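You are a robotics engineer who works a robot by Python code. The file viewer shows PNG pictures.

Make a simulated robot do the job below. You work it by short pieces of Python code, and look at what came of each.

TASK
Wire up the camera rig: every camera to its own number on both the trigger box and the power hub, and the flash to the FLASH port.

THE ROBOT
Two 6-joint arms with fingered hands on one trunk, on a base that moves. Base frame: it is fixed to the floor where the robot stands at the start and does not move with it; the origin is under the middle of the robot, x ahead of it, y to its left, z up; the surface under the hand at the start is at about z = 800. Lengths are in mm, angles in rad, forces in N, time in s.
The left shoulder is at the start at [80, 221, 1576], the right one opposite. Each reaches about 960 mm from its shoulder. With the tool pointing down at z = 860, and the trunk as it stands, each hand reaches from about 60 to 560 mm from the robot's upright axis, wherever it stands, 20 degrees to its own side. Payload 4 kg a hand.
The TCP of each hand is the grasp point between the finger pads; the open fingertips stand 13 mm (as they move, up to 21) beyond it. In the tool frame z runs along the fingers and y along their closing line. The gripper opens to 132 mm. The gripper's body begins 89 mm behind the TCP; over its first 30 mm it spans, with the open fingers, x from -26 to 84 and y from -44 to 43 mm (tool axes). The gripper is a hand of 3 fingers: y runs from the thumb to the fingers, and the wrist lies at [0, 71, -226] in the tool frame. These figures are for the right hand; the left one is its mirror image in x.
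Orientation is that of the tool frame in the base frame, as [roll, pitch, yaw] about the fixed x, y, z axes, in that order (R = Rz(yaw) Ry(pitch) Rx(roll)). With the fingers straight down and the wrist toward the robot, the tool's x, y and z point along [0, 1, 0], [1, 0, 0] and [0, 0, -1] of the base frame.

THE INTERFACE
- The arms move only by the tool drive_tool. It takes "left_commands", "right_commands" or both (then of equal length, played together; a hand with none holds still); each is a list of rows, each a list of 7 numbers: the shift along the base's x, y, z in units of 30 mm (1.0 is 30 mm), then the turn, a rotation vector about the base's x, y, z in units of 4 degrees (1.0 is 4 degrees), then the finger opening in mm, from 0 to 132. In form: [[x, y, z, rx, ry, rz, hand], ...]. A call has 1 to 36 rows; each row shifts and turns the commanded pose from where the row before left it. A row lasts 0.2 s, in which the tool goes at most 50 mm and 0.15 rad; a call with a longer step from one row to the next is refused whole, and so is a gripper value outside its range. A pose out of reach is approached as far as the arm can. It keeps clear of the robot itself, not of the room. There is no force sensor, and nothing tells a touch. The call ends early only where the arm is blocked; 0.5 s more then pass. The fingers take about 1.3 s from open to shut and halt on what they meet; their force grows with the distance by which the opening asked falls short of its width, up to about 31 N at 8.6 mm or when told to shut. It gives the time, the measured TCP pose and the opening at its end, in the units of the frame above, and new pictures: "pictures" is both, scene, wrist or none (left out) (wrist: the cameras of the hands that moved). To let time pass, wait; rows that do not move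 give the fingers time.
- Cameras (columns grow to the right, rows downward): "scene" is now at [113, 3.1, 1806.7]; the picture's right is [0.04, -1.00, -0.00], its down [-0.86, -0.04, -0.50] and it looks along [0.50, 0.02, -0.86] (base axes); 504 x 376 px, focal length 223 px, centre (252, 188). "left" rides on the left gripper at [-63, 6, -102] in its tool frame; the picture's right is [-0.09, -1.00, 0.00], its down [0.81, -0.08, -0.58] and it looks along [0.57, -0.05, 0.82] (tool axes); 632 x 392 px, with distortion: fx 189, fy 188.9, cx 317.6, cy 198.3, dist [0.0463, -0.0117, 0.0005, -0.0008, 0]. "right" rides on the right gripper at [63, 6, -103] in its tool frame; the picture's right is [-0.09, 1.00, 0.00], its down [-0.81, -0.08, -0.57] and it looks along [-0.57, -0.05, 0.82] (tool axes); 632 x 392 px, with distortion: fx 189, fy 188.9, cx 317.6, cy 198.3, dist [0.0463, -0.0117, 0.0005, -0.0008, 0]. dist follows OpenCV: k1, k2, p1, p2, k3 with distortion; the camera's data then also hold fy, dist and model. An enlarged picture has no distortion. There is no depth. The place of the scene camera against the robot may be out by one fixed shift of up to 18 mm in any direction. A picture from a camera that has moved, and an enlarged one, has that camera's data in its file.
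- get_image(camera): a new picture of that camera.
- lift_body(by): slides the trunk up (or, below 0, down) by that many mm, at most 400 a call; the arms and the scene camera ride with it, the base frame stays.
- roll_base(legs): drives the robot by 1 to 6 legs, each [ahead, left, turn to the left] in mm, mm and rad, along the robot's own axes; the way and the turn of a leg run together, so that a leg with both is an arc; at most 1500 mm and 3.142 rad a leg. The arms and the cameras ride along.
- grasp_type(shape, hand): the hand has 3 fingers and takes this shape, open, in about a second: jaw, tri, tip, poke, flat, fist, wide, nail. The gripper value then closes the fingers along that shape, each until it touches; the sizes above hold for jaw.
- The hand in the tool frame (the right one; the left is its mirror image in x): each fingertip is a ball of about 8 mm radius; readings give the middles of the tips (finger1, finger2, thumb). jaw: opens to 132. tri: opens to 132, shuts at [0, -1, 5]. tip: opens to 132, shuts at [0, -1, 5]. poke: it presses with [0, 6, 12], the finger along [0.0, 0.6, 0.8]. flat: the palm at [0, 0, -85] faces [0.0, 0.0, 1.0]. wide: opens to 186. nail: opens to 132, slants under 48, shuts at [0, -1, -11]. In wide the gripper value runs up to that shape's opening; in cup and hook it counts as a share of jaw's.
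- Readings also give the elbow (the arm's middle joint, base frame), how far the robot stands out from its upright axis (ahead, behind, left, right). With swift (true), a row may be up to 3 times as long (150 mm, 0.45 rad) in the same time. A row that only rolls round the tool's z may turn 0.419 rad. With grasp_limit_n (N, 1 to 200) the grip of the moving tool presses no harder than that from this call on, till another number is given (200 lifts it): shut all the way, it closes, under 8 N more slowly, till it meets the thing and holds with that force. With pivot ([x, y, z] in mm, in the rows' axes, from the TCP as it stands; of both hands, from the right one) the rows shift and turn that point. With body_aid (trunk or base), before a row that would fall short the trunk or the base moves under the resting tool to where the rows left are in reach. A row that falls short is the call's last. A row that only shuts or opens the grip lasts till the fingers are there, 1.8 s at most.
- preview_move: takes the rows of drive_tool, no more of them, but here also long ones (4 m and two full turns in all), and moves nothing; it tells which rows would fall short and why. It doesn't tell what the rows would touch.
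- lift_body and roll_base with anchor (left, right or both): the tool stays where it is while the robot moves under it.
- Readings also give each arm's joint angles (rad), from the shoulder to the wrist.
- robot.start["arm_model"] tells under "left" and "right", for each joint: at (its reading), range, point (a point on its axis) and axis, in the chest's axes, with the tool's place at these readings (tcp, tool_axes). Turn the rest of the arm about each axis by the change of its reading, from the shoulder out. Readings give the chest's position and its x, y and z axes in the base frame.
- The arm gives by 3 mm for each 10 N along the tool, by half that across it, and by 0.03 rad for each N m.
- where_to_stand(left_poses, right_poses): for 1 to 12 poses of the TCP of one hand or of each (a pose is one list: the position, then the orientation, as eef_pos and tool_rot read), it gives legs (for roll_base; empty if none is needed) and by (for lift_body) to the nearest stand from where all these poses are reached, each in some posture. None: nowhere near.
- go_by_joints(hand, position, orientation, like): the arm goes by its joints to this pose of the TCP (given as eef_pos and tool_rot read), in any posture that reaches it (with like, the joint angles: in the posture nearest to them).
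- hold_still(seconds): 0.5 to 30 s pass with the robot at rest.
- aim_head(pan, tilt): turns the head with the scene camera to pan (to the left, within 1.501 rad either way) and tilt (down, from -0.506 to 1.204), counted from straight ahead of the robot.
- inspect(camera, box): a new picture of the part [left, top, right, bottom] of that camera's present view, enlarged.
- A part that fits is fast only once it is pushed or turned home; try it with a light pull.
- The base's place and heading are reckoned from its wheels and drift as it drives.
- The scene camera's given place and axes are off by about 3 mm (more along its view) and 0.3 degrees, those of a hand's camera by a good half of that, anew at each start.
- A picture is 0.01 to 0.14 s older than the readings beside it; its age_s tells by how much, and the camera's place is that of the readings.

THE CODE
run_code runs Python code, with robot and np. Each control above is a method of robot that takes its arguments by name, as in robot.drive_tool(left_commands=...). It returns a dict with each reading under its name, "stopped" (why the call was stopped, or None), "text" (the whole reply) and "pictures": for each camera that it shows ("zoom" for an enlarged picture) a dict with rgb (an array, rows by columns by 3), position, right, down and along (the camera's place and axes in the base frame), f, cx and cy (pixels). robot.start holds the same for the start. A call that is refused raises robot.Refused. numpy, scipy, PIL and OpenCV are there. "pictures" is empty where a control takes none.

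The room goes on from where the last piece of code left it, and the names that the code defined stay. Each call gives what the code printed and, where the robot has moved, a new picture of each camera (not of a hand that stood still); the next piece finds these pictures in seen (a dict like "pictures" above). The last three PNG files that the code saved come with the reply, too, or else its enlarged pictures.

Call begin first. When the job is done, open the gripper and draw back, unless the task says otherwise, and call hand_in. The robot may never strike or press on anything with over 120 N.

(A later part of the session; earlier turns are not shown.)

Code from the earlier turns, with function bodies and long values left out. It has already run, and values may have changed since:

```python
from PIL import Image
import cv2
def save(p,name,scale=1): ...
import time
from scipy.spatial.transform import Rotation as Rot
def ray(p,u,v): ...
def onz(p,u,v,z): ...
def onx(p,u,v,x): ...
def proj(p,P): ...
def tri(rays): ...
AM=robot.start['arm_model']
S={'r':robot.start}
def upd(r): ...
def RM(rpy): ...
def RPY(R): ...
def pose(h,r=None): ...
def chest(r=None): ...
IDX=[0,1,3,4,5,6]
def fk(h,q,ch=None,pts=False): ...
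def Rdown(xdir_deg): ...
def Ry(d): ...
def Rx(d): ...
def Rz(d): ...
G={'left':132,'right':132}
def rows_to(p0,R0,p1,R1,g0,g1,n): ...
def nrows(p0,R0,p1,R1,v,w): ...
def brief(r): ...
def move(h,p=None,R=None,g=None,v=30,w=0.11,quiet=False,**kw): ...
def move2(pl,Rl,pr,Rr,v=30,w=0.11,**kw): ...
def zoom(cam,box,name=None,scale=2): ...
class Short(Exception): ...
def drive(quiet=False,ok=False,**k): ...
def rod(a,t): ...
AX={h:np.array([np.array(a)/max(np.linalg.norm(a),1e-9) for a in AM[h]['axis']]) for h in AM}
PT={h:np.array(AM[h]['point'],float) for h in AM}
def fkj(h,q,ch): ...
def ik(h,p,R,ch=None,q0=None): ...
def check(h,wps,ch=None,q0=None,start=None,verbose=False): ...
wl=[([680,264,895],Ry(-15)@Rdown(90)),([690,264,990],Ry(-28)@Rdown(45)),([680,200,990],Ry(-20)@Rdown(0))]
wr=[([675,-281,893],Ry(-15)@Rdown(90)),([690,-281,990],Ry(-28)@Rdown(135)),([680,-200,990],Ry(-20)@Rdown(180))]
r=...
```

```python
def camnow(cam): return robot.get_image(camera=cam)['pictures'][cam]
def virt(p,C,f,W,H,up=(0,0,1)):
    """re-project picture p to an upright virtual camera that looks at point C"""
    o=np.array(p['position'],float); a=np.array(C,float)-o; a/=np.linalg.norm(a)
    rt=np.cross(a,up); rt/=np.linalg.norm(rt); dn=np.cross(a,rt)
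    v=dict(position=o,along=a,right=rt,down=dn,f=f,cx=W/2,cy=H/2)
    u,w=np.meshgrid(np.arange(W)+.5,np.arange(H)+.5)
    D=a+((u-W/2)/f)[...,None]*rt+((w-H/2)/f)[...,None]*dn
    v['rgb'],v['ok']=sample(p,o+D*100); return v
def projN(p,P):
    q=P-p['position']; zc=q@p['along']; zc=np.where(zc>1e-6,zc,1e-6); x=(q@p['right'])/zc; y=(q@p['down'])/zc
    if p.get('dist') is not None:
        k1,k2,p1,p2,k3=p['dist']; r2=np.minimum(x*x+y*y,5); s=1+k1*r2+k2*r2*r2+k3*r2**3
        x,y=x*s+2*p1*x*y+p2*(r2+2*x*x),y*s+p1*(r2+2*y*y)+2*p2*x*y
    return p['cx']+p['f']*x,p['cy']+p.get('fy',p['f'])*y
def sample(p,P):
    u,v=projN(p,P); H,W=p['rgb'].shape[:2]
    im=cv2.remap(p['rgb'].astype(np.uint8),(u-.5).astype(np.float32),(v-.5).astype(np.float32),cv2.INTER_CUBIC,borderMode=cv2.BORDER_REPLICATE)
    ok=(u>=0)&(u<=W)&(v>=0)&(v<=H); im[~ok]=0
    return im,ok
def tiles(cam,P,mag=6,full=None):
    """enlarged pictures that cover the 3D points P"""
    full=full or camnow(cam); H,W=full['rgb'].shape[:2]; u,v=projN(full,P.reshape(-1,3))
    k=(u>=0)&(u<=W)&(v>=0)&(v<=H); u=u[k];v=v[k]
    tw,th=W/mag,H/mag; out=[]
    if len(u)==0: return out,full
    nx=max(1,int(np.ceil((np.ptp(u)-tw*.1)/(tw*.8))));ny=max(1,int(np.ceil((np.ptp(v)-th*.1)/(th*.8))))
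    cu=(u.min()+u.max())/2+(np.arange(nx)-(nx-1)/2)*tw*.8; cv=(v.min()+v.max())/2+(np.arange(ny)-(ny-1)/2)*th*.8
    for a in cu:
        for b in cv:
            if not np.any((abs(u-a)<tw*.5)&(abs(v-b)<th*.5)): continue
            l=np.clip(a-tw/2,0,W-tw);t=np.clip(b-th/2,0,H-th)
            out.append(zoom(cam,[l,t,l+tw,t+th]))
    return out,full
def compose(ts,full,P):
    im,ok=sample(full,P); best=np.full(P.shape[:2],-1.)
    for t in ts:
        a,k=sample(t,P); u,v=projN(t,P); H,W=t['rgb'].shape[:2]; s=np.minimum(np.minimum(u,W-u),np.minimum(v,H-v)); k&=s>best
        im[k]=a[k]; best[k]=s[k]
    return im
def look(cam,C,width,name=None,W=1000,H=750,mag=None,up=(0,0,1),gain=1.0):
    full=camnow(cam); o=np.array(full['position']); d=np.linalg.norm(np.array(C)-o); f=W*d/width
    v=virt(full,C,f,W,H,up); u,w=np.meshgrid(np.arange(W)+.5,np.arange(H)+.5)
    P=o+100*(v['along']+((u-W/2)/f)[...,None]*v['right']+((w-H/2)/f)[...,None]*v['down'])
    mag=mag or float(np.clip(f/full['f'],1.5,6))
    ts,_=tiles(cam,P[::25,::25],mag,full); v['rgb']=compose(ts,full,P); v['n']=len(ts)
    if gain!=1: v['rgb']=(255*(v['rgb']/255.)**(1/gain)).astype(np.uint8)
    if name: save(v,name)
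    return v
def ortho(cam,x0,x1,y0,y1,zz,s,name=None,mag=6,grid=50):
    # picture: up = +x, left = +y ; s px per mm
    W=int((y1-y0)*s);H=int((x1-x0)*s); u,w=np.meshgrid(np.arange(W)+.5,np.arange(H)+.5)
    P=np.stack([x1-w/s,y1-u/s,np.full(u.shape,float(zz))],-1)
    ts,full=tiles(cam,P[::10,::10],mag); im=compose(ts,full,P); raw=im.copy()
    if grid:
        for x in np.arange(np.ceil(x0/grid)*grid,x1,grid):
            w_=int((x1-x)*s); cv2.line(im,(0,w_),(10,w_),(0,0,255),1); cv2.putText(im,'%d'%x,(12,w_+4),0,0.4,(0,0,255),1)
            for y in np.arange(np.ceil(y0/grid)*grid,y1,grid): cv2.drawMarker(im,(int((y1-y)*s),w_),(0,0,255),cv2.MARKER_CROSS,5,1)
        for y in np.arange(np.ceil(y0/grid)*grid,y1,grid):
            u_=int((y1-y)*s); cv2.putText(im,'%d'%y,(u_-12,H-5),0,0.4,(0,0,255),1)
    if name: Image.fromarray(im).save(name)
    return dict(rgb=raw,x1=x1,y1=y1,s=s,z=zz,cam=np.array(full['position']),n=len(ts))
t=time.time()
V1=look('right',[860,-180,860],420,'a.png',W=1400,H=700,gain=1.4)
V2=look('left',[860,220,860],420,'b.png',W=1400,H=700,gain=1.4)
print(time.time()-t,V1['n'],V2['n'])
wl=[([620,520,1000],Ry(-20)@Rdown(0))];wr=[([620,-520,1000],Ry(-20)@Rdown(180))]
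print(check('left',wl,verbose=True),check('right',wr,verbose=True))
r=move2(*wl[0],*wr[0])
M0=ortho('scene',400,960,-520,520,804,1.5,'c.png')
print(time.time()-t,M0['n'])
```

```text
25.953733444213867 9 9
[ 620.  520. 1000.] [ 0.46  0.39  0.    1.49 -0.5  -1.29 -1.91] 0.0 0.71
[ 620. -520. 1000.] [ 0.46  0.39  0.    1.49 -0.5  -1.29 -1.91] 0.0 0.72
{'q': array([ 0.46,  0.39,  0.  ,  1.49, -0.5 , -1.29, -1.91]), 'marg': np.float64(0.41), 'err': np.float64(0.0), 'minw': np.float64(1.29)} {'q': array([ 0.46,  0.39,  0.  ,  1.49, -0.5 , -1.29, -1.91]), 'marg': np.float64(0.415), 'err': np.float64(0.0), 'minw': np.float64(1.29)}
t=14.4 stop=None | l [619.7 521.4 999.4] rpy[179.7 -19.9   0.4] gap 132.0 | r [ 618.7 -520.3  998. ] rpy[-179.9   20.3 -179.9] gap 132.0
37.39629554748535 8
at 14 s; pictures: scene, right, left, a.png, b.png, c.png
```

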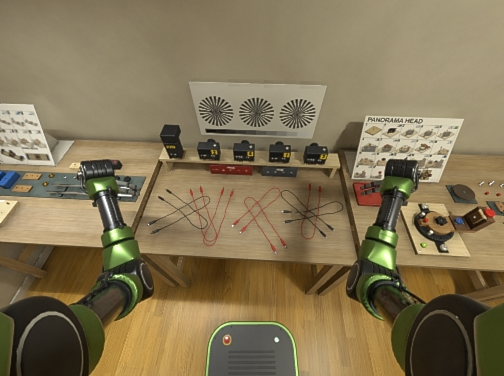

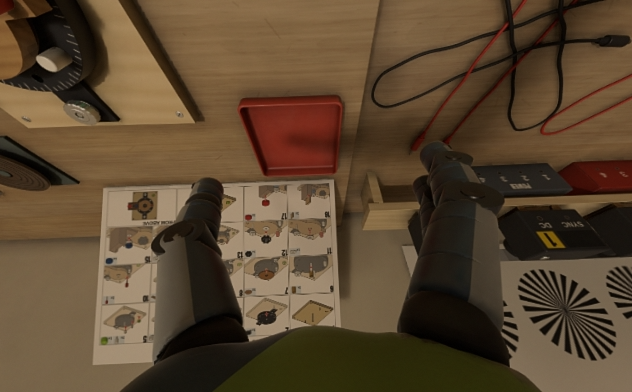

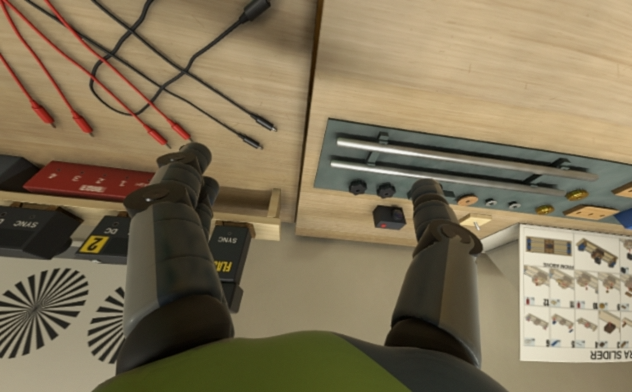

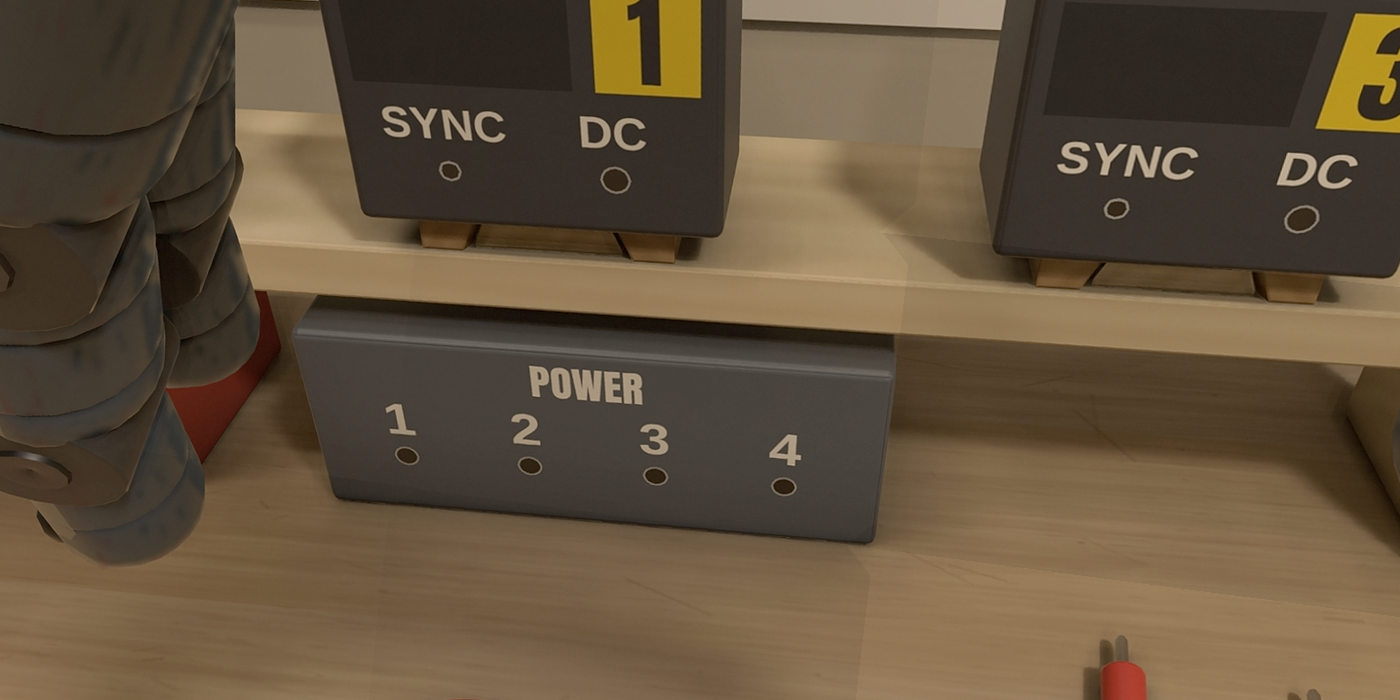

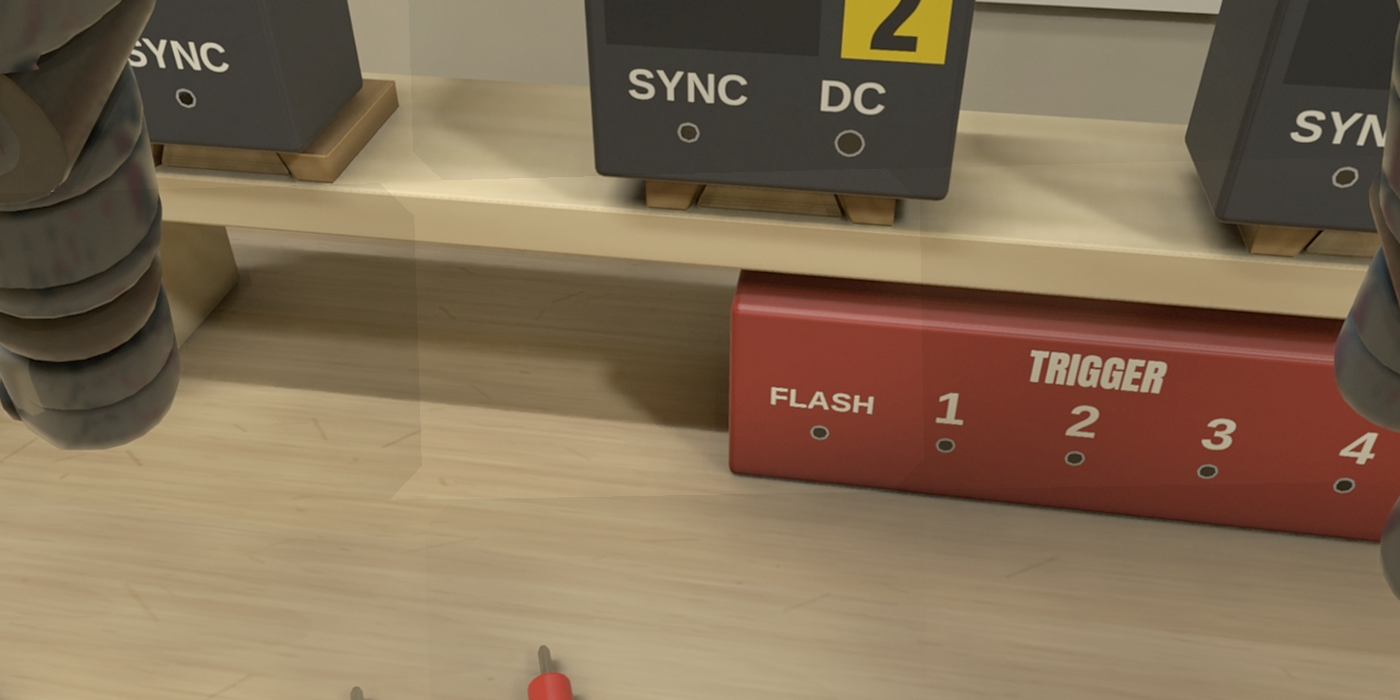

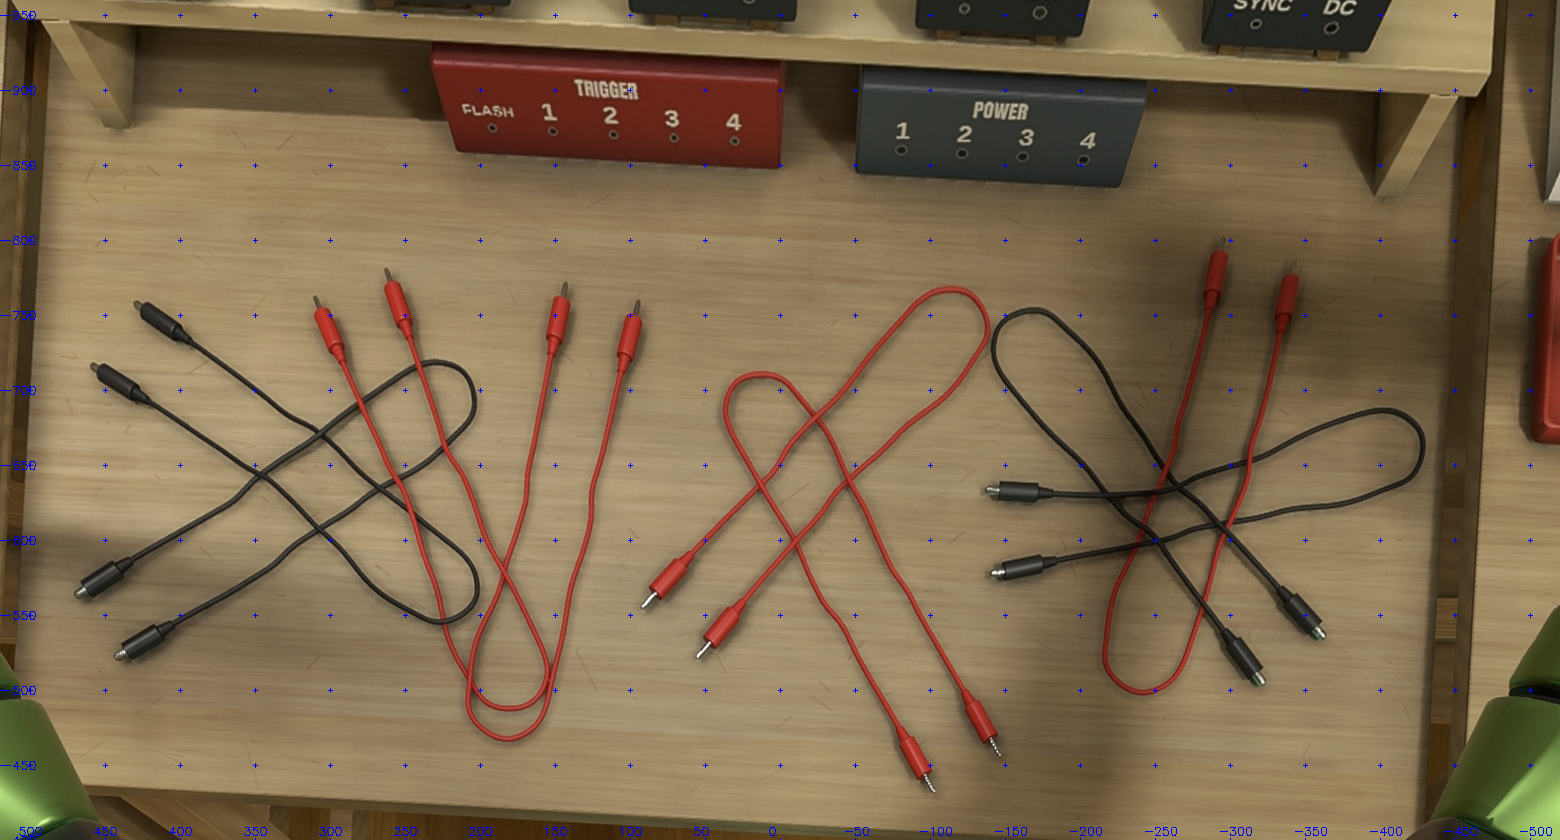

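```python
def grip(h,g,n=1,**k):
    G[h]=g; return drive(quiet=True,**{h+'_commands':[[0,0,0,0,0,0,float(g)]]*n},**k)
ims=[]
for sh in ['jaw','tri','tip','nail']:
    r=upd(robot.grasp_type(shape=sh,hand='right'))
    for g in [45,25,11]:
        r=grip('right',g,2); print(sh,g,r['right_finger_gap'],r['right_fingertips'])
    p=zoom('right',[220,110,420,330]); ims.append(p['rgb'][::-1,::-1])
    print(p['rgb'].shape)
Image.fromarray(np.vstack([np.hstack(ims[:2]),np.hstack(ims[2:])])).save('a.png')
```

```text
jaw 45 44.1 [[12.0, 30.2, 5.1], [-12.4, 30.2, 4.7], [0.0, -30.6, 4.2]]
jaw 25 25.1 [[12.2, 19.4, 5.6], [-12.6, 19.8, 4.3], [0.7, -20.3, 3.8]]
jaw 11 11.8 [[11.6, 12.3, 4.9], [-12.0, 13.3, 5.0], [0.4, -14.0, 4.2]]
(389, 632, 3)
tri 45 43.8 [[11.6, 30.5, 5.4], [-12.5, 29.9, 4.7], [0.9, -30.4, 3.7]]
tri 25 22.6 [[12.1, 19.9, 4.8], [-11.3, 19.5, 5.2], [0.5, -20.2, 4.0]]
tri 11 10.2 [[12.0, 13.5, 5.4], [-11.5, 13.1, 4.5], [0.1, -13.9, 3.6]]
(389, 632, 3)
tip 45 44.9 [[11.6, 30.4, 4.8], [-12.0, 29.5, 4.1], [0.2, -31.2, 3.4]]
tip 25 23.8 [[12.2, 19.4, 5.6], [-11.4, 19.2, 5.6], [0.7, -19.3, 4.6]]
tip 11 10.5 [[12.6, 13.7, 5.1], [-11.8, 13.8, 5.2], [-0.4, -13.9, 4.9]]
(389, 632, 3)
nail 45 45.0 [[11.6, 30.6, -11.1], [-11.4, 29.8, -10.6], [-0.1, -31.4, -12.6]]
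nail 25 26.1 [[11.7, 21.3, -11.5], [-12.0, 21.7, -12.0], [0.9, -20.9, -13.1]]
nail 11 10.7 [[11.6, 12.9, -11.4], [-11.8, 12.5, -10.8], [-0.1, -13.5, -13.5]]
(389, 632, 3)
at 37 s; pictures: scene, right, a.png
```

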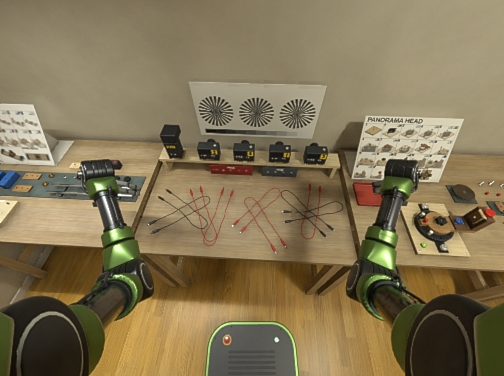

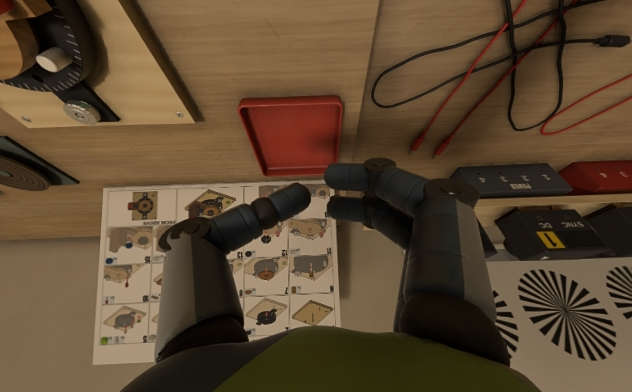

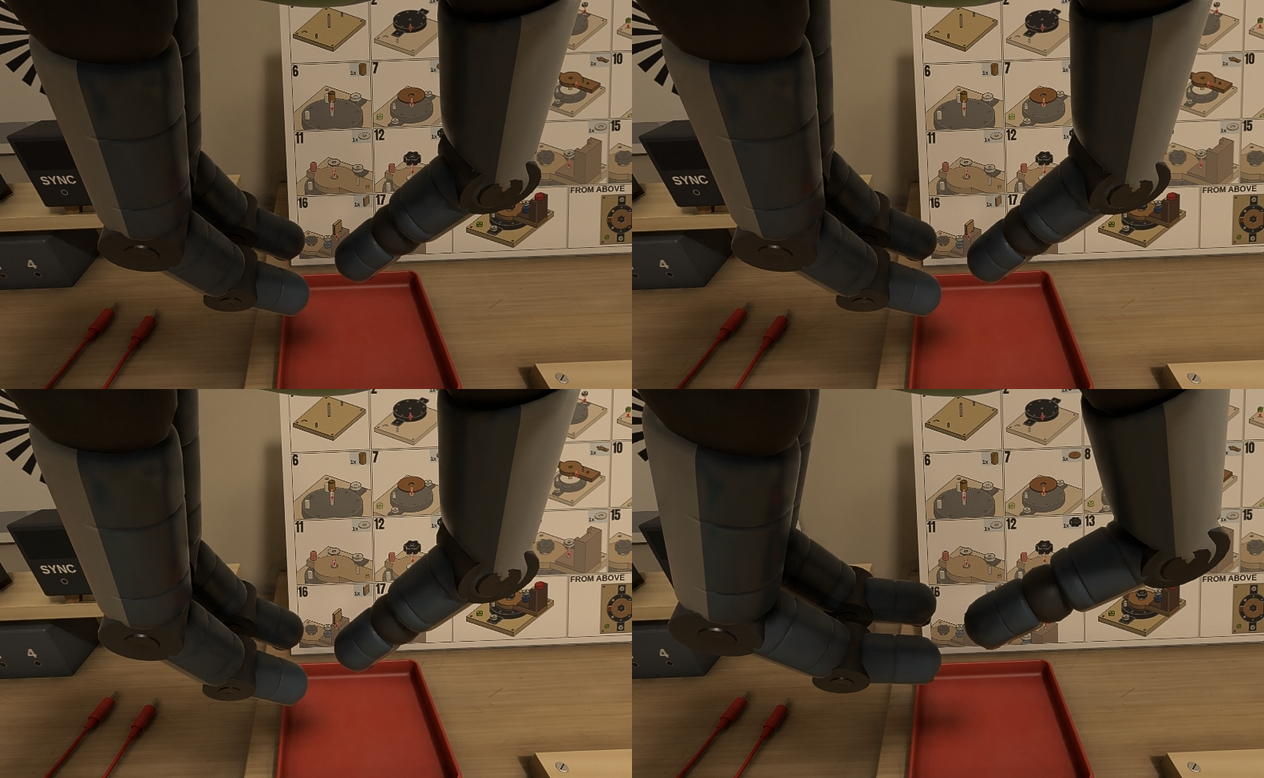

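```python
def Rp(h,phi,tilt=0,roll=0):
    # hand orientation for a plug heading phi (deg); tilt>0: hand leans back, fingers forward
    return Rz(phi)@Ry(-tilt)@Rx(roll)@Rdown(180 if h=='right' else 0)
def reach(h,p,phi,ch,tilt=0):
    q0=np.array([-0.17,0.43,0,1.4,-0.75,-1.61,-1.39])
    r=check(h,[(p,Rp(h,phi/2,tilt)),(p,Rp(h,phi,tilt))],ch,q0,start=(np.array(p,float),Rp(h,0,tilt)))
    q,e,m=ik(h,np.array(p,float),Rp(h,phi,tilt),ch,r['q']); return (m if e<1 else -9),q
for cx,cz in [(150,1400),(200,1400),(200,1475),(250,1475),(250,1400),(280,1520)]:
    ch=(np.array([cx,0,cz]),np.eye(3)); print('chest',cx,cz)
    for zz in (825,915):
        print('  R sock z',zz,[ (y,round(float(reach('right',[820,y,zz],-3,ch)[0]),2)) for y in (-330,-200,-80,30,110,200)])
    print('  picks R',[round(float(reach('right',p,ph,ch)[0]),2) for p,ph in [([762,-338,813],-10),([455,-90,813],-153),([520,-308,813],-143),([632,-160,813],60),([737,100,813],-12)]],
      'L',[round(float(reach('left',p,ph,ch)[0]),2) for p,ph in [([748,412,813],55),([532,427,813],120),([542,40,813],135),([632,-160,813],92),([455,-90,813],207)]])
```

```text
chest 150 1400
  R sock z 825 [(-330, 0.55), (-200, 0.43), (-80, -9.0), (30, -9.0), (110, -9.0), (200, -9.0)]
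  R sock z 915 [(-330, 0.32), (-200, 0.2), (-80, 0.15), (30, -9.0), (110, -9.0), (200, -9.0)]
  picks R [0.41, 0.19, -0.29, 0.7, -9.0] L [0.17, -0.38, 0.04, -4.88, 0.09]
chest 200 1400
  R sock z 825 [(-330, 0.44), (-200, 0.3), (-80, 0.25), (30, -9.0), (110, -9.0), (200, -9.0)]
  R sock z 915 [(-330, 0.25), (-200, 0.1), (-80, 0.03), (30, 0.04), (110, -9.0), (200, -9.0)]
  picks R [0.35, 0.26, -0.32, 0.66, 0.17] L [0.05, -0.4, 0.07, 0.02, -0.06]
chest 200 1475
  R sock z 825 [(-330, 0.65), (-200, 0.52), (-80, -9.0), (30, -9.0), (110, -9.0), (200, -9.0)]
  R sock z 915 [(-330, 0.41), (-200, 0.27), (-80, 0.2), (30, 0.31), (110, -9.0), (200, -9.0)]
  picks R [0.53, 0.42, -0.12, 0.87, -9.0] L [0.3, -0.18, 0.24, 0.3, -0.05]
chest 250 1475
  R sock z 825 [(-330, 0.57), (-200, 0.41), (-80, 0.35), (30, -9.0), (110, -9.0), (200, -9.0)]
  R sock z 915 [(-330, 0.35), (-200, 0.19), (-80, 0.1), (30, 0.1), (110, -9.0), (200, -9.0)]
  picks R [0.48, 0.51, -0.13, 0.79, -9.0] L [0.2, -0.18, 0.28, 0.22, -0.28]
chest 250 1400
  R sock z 825 [(-330, 0.38), (-200, 0.23), (-80, 0.13), (30, 0.14), (110, -9.0), (200, -9.0)]
  R sock z 915 [(-330, 0.19), (-200, 0.04), (-80, -0.07), (30, -0.09), (110, -0.03), (200, -9.0)]
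  picks R [0.31, 0.36, -0.33, 0.55, -0.02] L [-0.01, -0.39, 0.11, -0.02, -0.25]
chest 280 1520
  R sock z 825 [(-330, 0.65), (-200, 0.49), (-80, 0.43), (30, -9.0), (110, -9.0), (200, -9.0)]
  R sock z 915 [(-330, 0.43), (-200, 0.26), (-80, 0.16), (30, 0.15), (110, -9.0), (200, -9.0)]
  picks R [0.58, 0.6, -0.01, 0.81, -9.0] L [0.31, -0.04, 0.42, -4.63, -0.46]
at 37 s; pictures: none, as the robot has not moved
```

```python
r=upd(robot.grasp_type(shape='jaw',hand='right')); G['right']=132
ch=(np.array([186,0,1475.]),np.eye(3))
wl=[([760,330,1010],Rp('left',0,20))];wr=[([760,-330,1010],Rp('right',0,20))]
print(ik('left',*wl[0],ch),ik('right',*wr[0],ch))
print(ik('left',*pose('left'),ch),ik('right',*pose('right'),ch))
r=move2([640,330,1010],Rp('left',0,30),[640,-330,1010],Rp('right',0,30))
print(ik('left',*pose('left'),ch),ik('right',*pose('right'),ch))
r=upd(robot.roll_base(legs=[[180,0,0]],anchor='both')); print(r['text'])
```

```text
(array([ 0.09,  0.16,  0.  ,  1.84, -0.66, -1.59, -1.69]), np.float64(6.588218419858102e-05), np.float64(0.4212047883662382)) (array([ 0.09,  0.16,  0.  ,  1.84, -0.66, -1.59, -1.69]), np.float64(5.300226696693322e-05), np.float64(0.4214657073271184))
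(array([ 0.68,  0.  ,  0.  ,  2.01, -0.35, -1.33, -2.16]), np.float64(0.0001474606437634244), np.float64(0.5587142600180397)) (array([ 0.69, -0.01,  0.  ,  2.01, -0.35, -1.31, -2.16]), np.float64(0.00015372310668055182), np.float64(0.5545876463706172))
t=40.1 stop=None | l [ 638.3  327.7 1010.5] rpy[-179.6  -30.1   -0.6] gap 132.0 | r [ 640.4 -328.7 1011.8] rpy[179.9  30.  179.6] gap 131.3
(array([ 0.14, -0.27,  0.  ,  2.25, -0.64, -1.4 , -1.6 ]), np.float64(0.00011643860594940336), np.float64(0.31917318838399433)) (array([ 0.14, -0.26,  0.  ,  2.24, -0.64, -1.42, -1.6 ]), np.float64(0.00010685498515917467), np.float64(0.3228051935717424))
time_s: 44.4
left_eef_pos: [639.8, 327.3, 1009.5]
left_tool_rot: [-3.136, -0.528, -0.014]
left_finger_gap: 132.0
left_shape: jaw
left_fingertips: [[-12.7, 73.3, 5.1], [11.8, 74.1, 4.5], [-0.3, -75.1, 4.2]]
left_joint angles: [0.138, -0.265, 0.0, 2.246, -0.635, -1.398, -1.602]
left_elbow: [199.5, 212.7, 1103.6]
right_eef_pos: [638.6, -331.5, 1010.7]
right_tool_rot: [3.141, 0.52, 3.133]
right_finger_gap: 131.3
right_shape: jaw
right_fingertips: [[12.0, 73.4, 4.8], [-11.9, 73.6, 4.4], [-0.6, -74.6, 3.5]]
right_joint angles: [0.138, -0.257, 0.0, 2.246, -0.634, -1.417, -1.6]
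right_elbow: [202.8, -212.4, 1101.0]
trunk travel left (down, up): [-728.0, 112.0]
robot x, y, heading: [177.0, -1.5, -0.003]
stands out: [485.0, 290.0, 415.0, 415.0]
chest position: [181.4, -0.7, 1475.4]
chest axes: [[1.0, -0.0035, -0.0012], [0.0035, 1.0, 0.0], [0.0012, 0.0, 1.0]]
head pan, tilt: [0.002, 0.948]
at 44 s; pictures: scene, right, left
```

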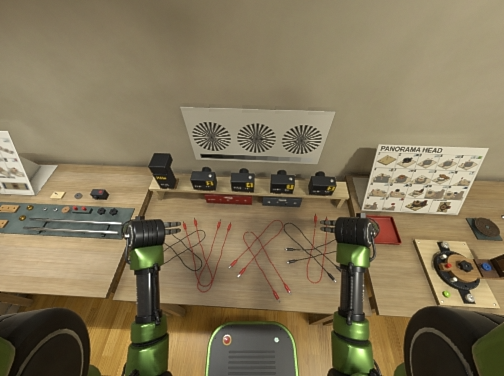

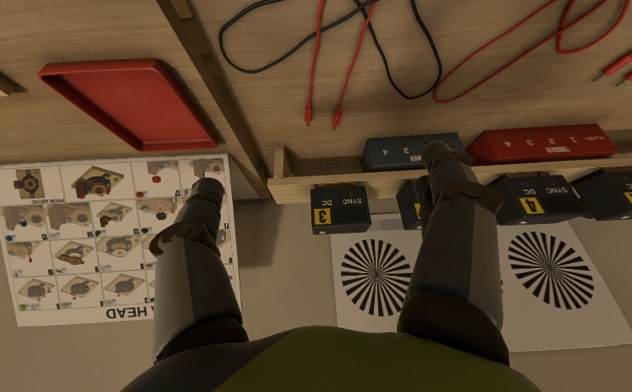

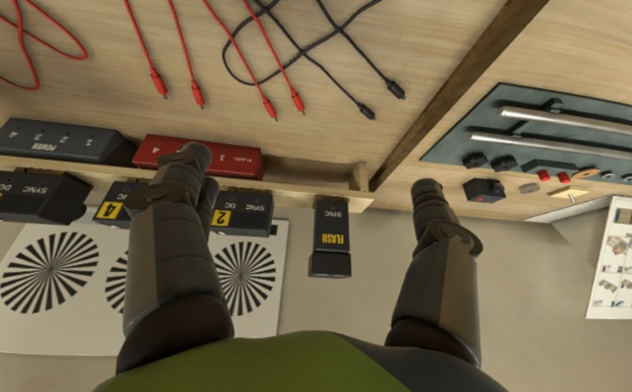

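```python
def go(h,p,R=None,**k):
    R=pose(h)[1] if R is None else R
    c=check(h,[(p,R)])
    if c['err']>1 or c['marg']<0.0: print('path bad',c); raise Short()
    return move(h,p,R,**k)
go('right',[730,-310,930],Rp('right',-10,5))
go('right',[735,-310,850],Rp('right',-10,0))
A1=look('right',[770,-312,805],130,'a.png',W=900,H=700,gain=1.4)
go('right',[765,-250,870],Rp('right',-3,0))
A2=look('right',[770,-312,805],130,'b.png',W=900,H=700,gain=1.4)
print(A1['position'],A2['position'])
```

```text
t=46.0 stop=None | l [ 639.9  326.7 1009.3] rpy[-179.7  -30.3   -0.8] gap 132.0 | r [ 729.6 -309.8  932. ] rpy[180.    5.  169.9] gap 131.3
t=47.3 stop=None | l [ 640.2  326.8 1009.5] rpy[-179.7  -30.3   -0.8] gap 132.0 | r [ 734. -311.  849.] rpy[180.   -0.1 170. ] gap 131.3
t=48.4 stop=None | l [ 640.2  327.  1009.4] rpy[-179.7  -30.3   -0.8] gap 132.0 | r [ 765.1 -248.9  869.7] rpy[-179.9    0.3  176.9] gap 131.3
[ 673.4 -294.6  952.9] [ 703.3 -239.1  971.8]
at 48 s; pictures: scene, right, a.png, b.png
```

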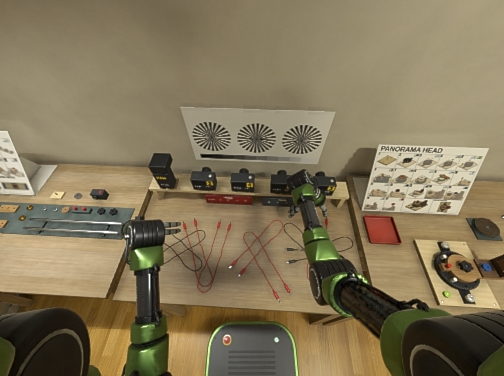

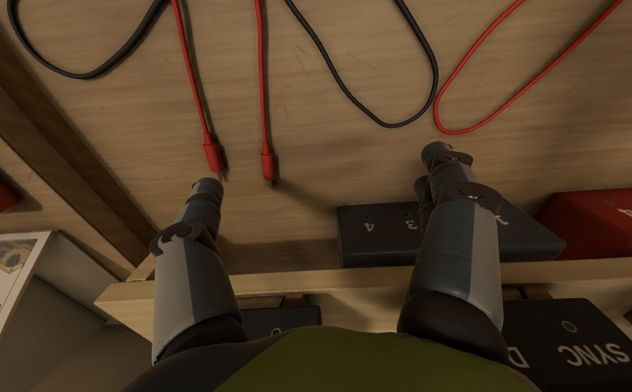

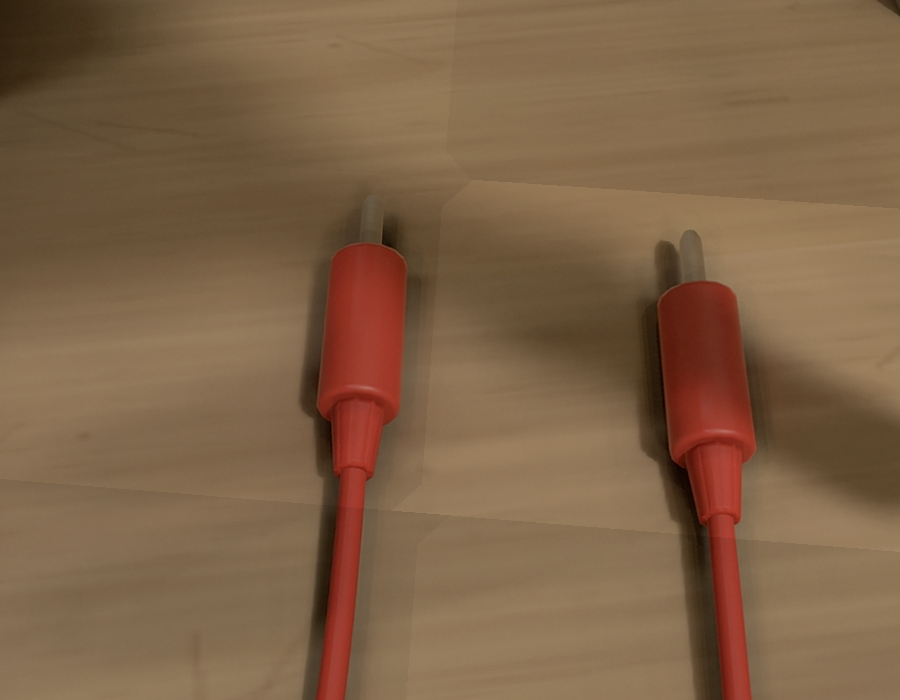

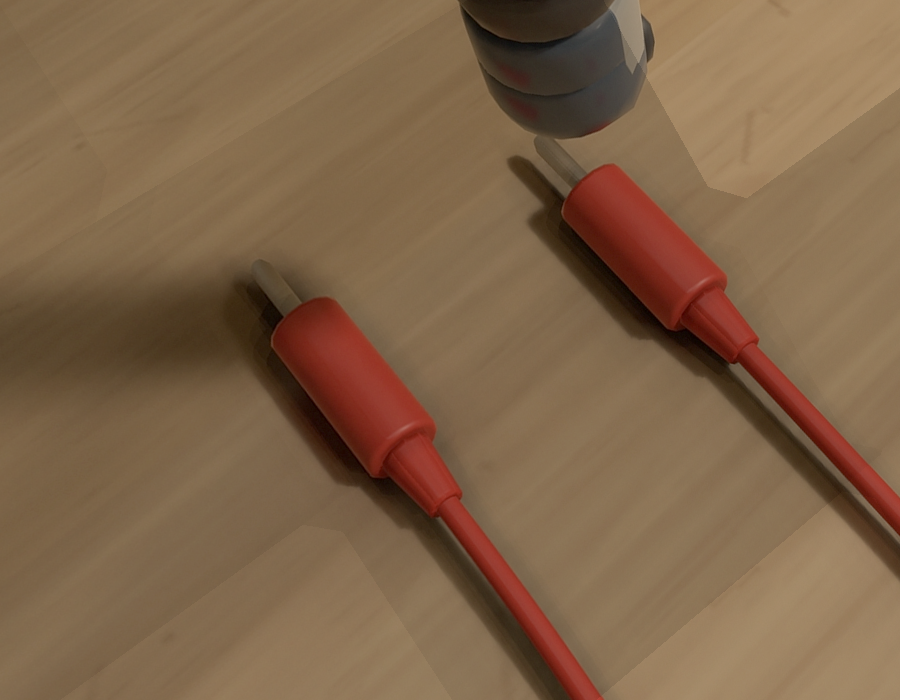

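```python
for n,a,b in [('tip1',(373,198),(259,263)),('rear1',(358,412),(402,453)),('rel1',(352,473),(448,505)),('tip2',(690,233),(541,141)),('rear2',(713,455),(699,303)),('rel2',(721,520),(745,351))]:
    print(n,*tri([ray(A1,*a),ray(A2,*b)]))
print(np.linalg.norm(onz(A1,317,405,806)-onz(A1,400,411,806)),np.linalg.norm(onz(A1,360,220,806)-onz(A1,383,222,806)),np.linalg.norm(onz(A1,329,560,802)-onz(A1,357,560,802)))
go('right',[760,-190,880],Rp('right',-3,15))
B1=look('right',[850,-150,860],240,'a.png',W=1100,H=800,gain=1.4)
go('right',[740,-100,845],Rp('right',-3,25))
B2=look('right',[850,-150,860],240,'b.png',W=1100,H=800,gain=1.4)
```

```text
tip1 [ 803.83 -305.43  800.96] [0.03 0.03]
rear1 [ 766.23 -297.65  798.05] [0.02 0.02]
rel1 [ 755.2  -295.41  800.26] [0.01 0.01]
tip2 [ 788.16 -353.95  800.  ] [0.34 0.34]
rear2 [ 749.94 -346.55  798.67] [0.14 0.14]
rel2 [ 739.84 -344.58  798.54] [0.02 0.02]
11.626837729338371 3.5830678821258095 3.7061693547250183
t=49.6 stop=None | l [ 640.1  327.2 1009.2] rpy[-179.7  -30.3   -0.8] gap 132.0 | r [ 760.9 -190.   878.8] rpy[180.   14.8 177.3] gap 131.3
t=50.9 stop=None | l [ 640.1  327.4 1008.7] rpy[-179.7  -30.3   -0.8] gap 132.0 | r [738.5 -99.8 847.6] rpy[-179.9   25.   176.9] gap 131.3
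at 51 s; pictures: scene, right, a.png, b.png
```

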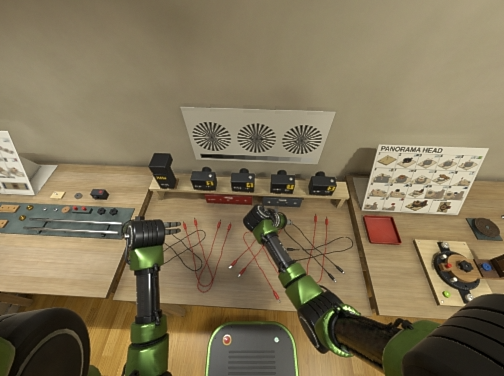

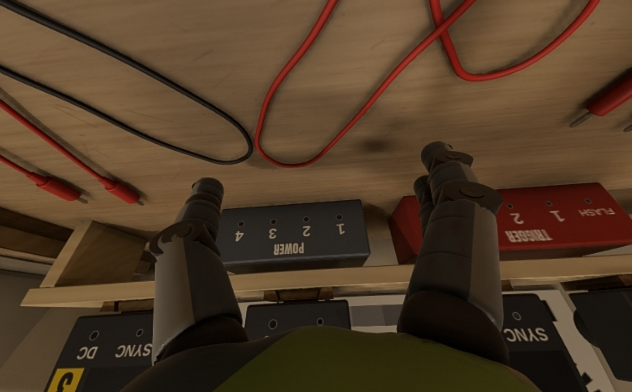

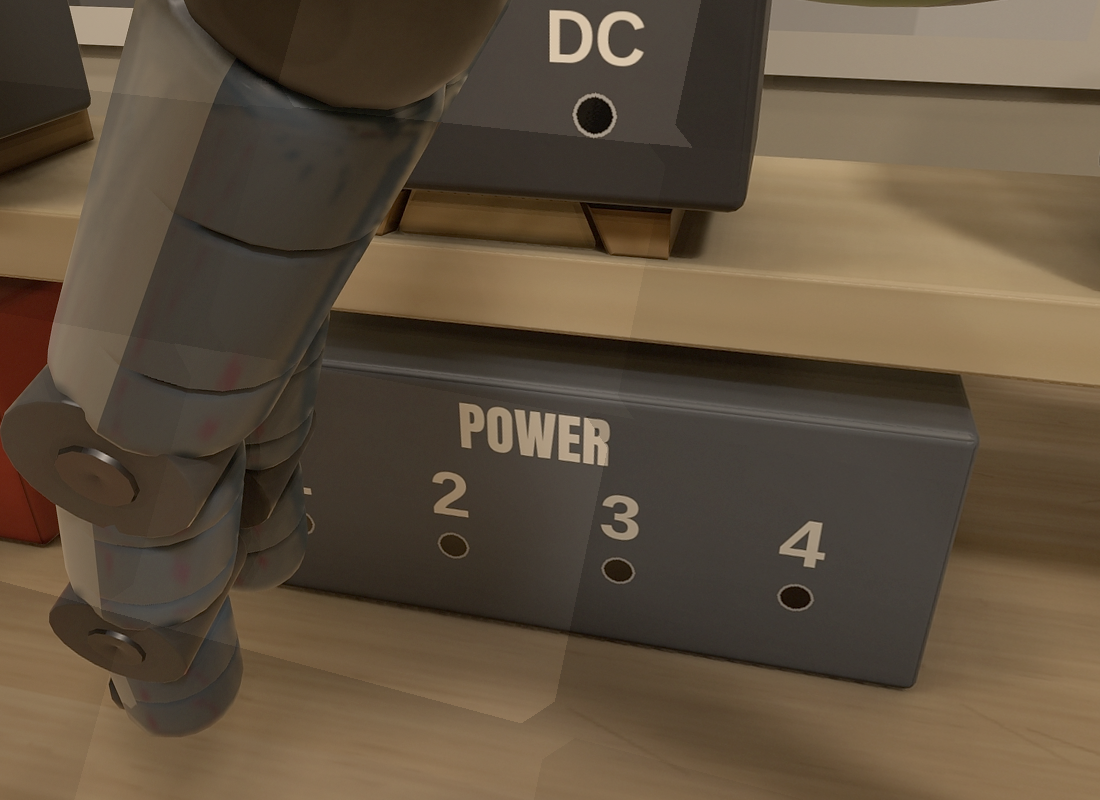

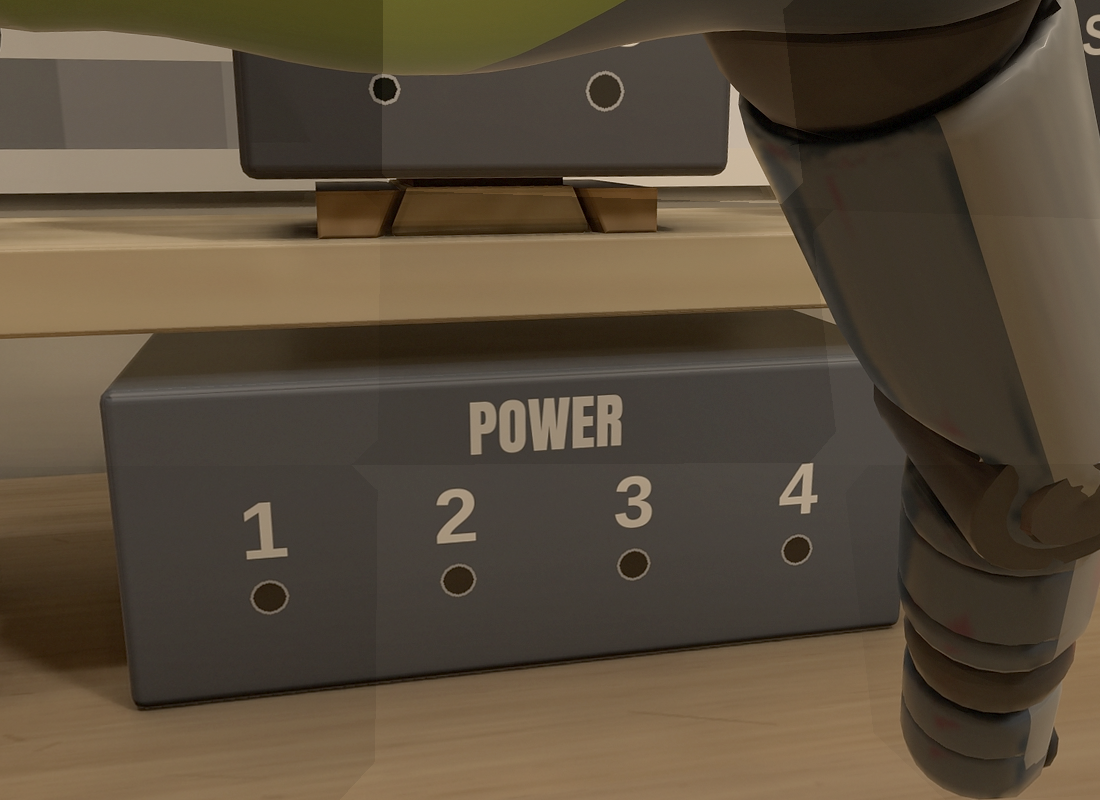

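```python
for n,a,b,c in [('P2',(453,545),(458,580),(529,466)),('P3',(618,571),(633,564),(655,476)),('P4',(795,597),(796,550),(784,487)),('c1DC',(594,116),(604,91),(615,180)),('boxBR',(914,686),(898,626),(873,543)),('camBR',(740,210),(727,171),(722,237)),('shoeR',(668,258),(657,231),(674,262))]:
    print(n,*tri([ray(B1,*a),ray(B2,*b)]),*tri([ray(B1,*a),ray(B2,*b),ray(V1,*c)]))
print(tri([ray(B2,269,597),ray(V1,407,455)]),tri([ray(B2,384,89),ray(V1,450,171)]))
print('boxTL',tri([ray(B2,103,397),ray(V1,294,332)]),'boxTR',tri([ray(B1,977,442),ray(V1,893,378)]))
```

```text
P2 [ 843.27 -127.79  822.89] [0.49 0.49] [ 845.   -127.67  822.5 ] [1.2  0.16 1.16]
P3 [ 840.54 -166.94  822.99] [0.62 0.62] [ 842.48 -167.16  822.52] [1.4  0.16 1.28]
P4 [ 838.22 -206.04  822.96] [0.44 0.44] [ 840.21 -206.68  822.35] [1.21 0.15 1.15]
c1DC [ 841.36 -158.98  923.83] [0.67 0.67] [ 843.98 -159.2   924.05] [1.39 0.56 0.98]
boxBR [ 839.16 -235.59  799.67] [0.06 0.06] [ 840.49 -235.99  799.39] [0.78 0.49 1.2 ]
camBR [ 840.48 -185.82  908.4 ] [0.48 0.48] [ 843.48 -186.58  908.34] [1.34 0.49 1.  ]
shoeR [ 847.47 -173.36  895.8 ] [0.47 0.47] [ 850.05 -173.65  895.77] [1.3  0.46 1.2 ]
(array([849.96, -87.96, 821.77]), array([0.42, 0.42])) (array([ 847.23, -115.86,  924.59]), array([0.21, 0.21]))
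boxTL (array([854.02, -59.47, 865.94]), array([0.12, 0.12])) boxTR (array([ 846.13, -236.84,  861.75]), array([0.93, 0.93]))
at 51 s; pictures: none, as the robot has not moved
```

```python
go('right',[730,-150,900],Rp('right',-3,0),g=14)
print(check('left',[([700,200,990],Rp('left',-40,35)),([720,130,960],Rp('left',-75,45))],verbose=True))
go('left',[700,200,990],Rp('left',-40,35))
go('left',[720,130,960],Rp('left',-75,45))
C1=look('left',[730,-150,1000],330,'a.png',W=900,H=900,gain=1.3,mag=3)
p,R=pose('right')
im=C1['rgb'].copy()
for zz in range(-260,21,20):
    for xx in (-60,-40,-20,0,20,40,60):
        u,v=proj(C1,p+R@[xx,0,zz]); cv2.drawMarker(im,(int(u),int(v)),(0,255,255),cv2.MARKER_CROSS,5,1)
    u,v=proj(C1,p+R@[-70,0,zz]); cv2.putText(im,str(zz),(int(u)-30,int(v)),0,0.4,(0,255,255),1)
Image.fromarray(im).save('a.png'); print(C1['position'])
```

```text
t=53.1 stop=None | l [ 640.1  327.2 1008.8] rpy[-179.7  -30.3   -0.8] gap 132.0 | r [ 731.1 -150.9  897.4] rpy[179.6   0.1 176.8] gap 14.7
[700. 200. 990.] [ 0.03 -0.2   0.    2.1  -0.22 -1.03 -2.04] 0.0 0.47
[720. 130. 960.] [ 0.13 -0.07  0.    1.81  0.6  -0.92 -2.87] 0.0 0.13
{'q': array([ 0.13, -0.07,  0.  ,  1.81,  0.6 , -0.92, -2.87]), 'marg': np.float64(0.135), 'err': np.float64(0.0), 'minw': np.float64(0.9)}
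t=55.8 stop=None | l [700.2 197.  990.6] rpy[180.  -35.1 -39.8] gap 132.0 | r [ 732.5 -150.9  898.1] rpy[179.6   0.1 176.8] gap 13.6
t=57.6 stop=None | l [721.2 130.6 960. ] rpy[180.  -44.7 -75.1] gap 132.0 | r [ 732.6 -150.8  898. ] rpy[179.6   0.1 176.8] gap 13.6
[685.4 243.2 989.4]
at 58 s; pictures: scene, right, left, a.png
```

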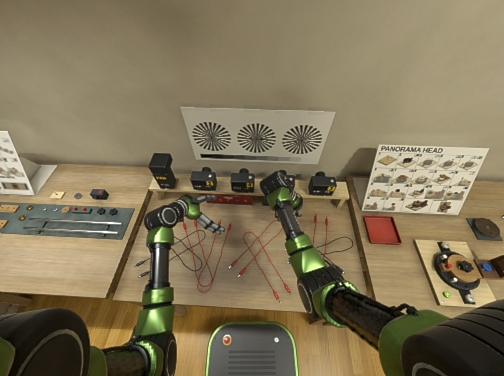

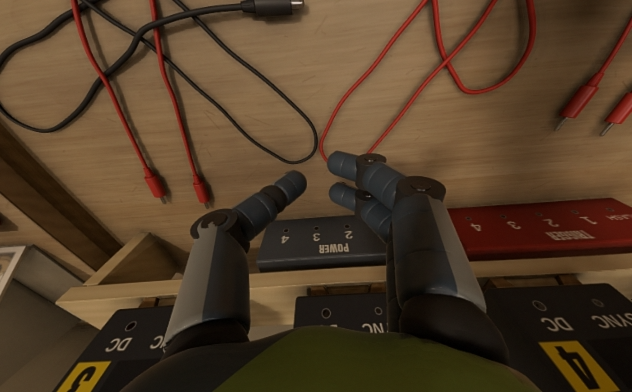

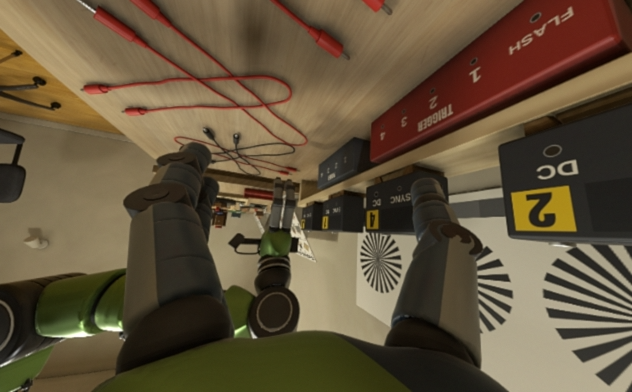

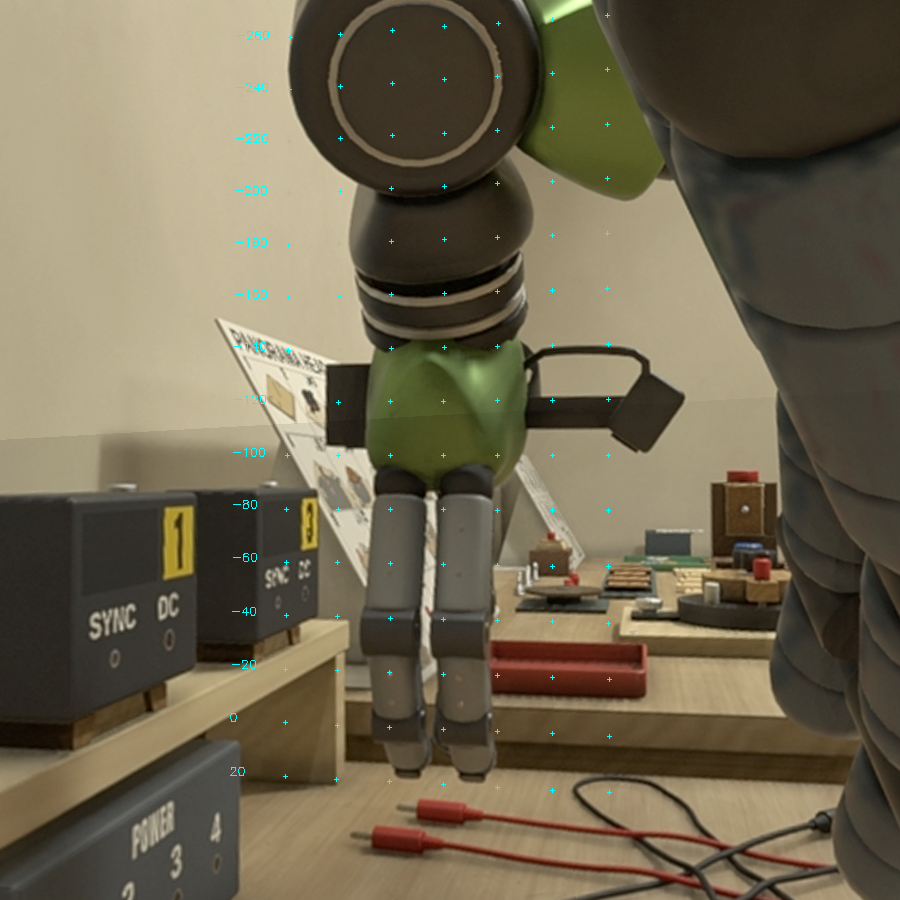

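```python
go('left',[700,200,990],Rp('left',-40,35),quiet=True)
go('left',[720,200,930],Rp('left',-3,25))
go('right',[720,-200,930],Rp('right',-3,25),g=132)
RIG=dict(o=np.array([851.,0,0]),a=-3.1)
def rigR(): return Rz(RIG['a'])
def W_(P): return RIG['o']+rigR()@np.array(P,float)
def Rg_(P): return rigR().T@(np.array(P,float)-RIG['o'])
def facepatch(p,C,hw,hh,s=10):
    u,w=np.meshgrid((np.arange(int(2*hw*s))+.5)/s-hw,(np.arange(int(2*hh*s))+.5)/s-hh)
    P=np.array(C,float)-u[...,None]*rigR()[:,1]-w[...,None]*np.array([0,0,1.])
    return P
def faceview(cam,C,hw,hh,s,mag=4):
    P=facepatch(None,C,hw,hh,s); ts,full=tiles(cam,P[::10,::10],mag); return compose(ts,full,P)
def gam(im,g=1.4): return (255*(im/255.)**(1/g)).astype(np.uint8)
a=faceview('left',W_([0,220,880]),220,90,3.5,3); b=faceview('right',W_([0,-180,880]),220,90,3.5,3)
Image.fromarray(gam(a,1.2)).save('a.png');Image.fromarray(gam(b)).save('b.png')
```

```text
t=62.4 stop=None | l [720.7 201.  927.9] rpy[179.9 -25.1  -3.2] gap 132.0 | r [ 732.5 -151.   898. ] rpy[179.6   0.1 176.8] gap 13.6
t=64.4 stop=None | l [720.5 201.  928. ] rpy[179.9 -25.1  -3.2] gap 132.0 | r [ 719.3 -200.2  931.6] rpy[-179.6   25.   176.9] gap 131.8
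at 64 s; pictures: scene, right, left, a.png, b.png
```

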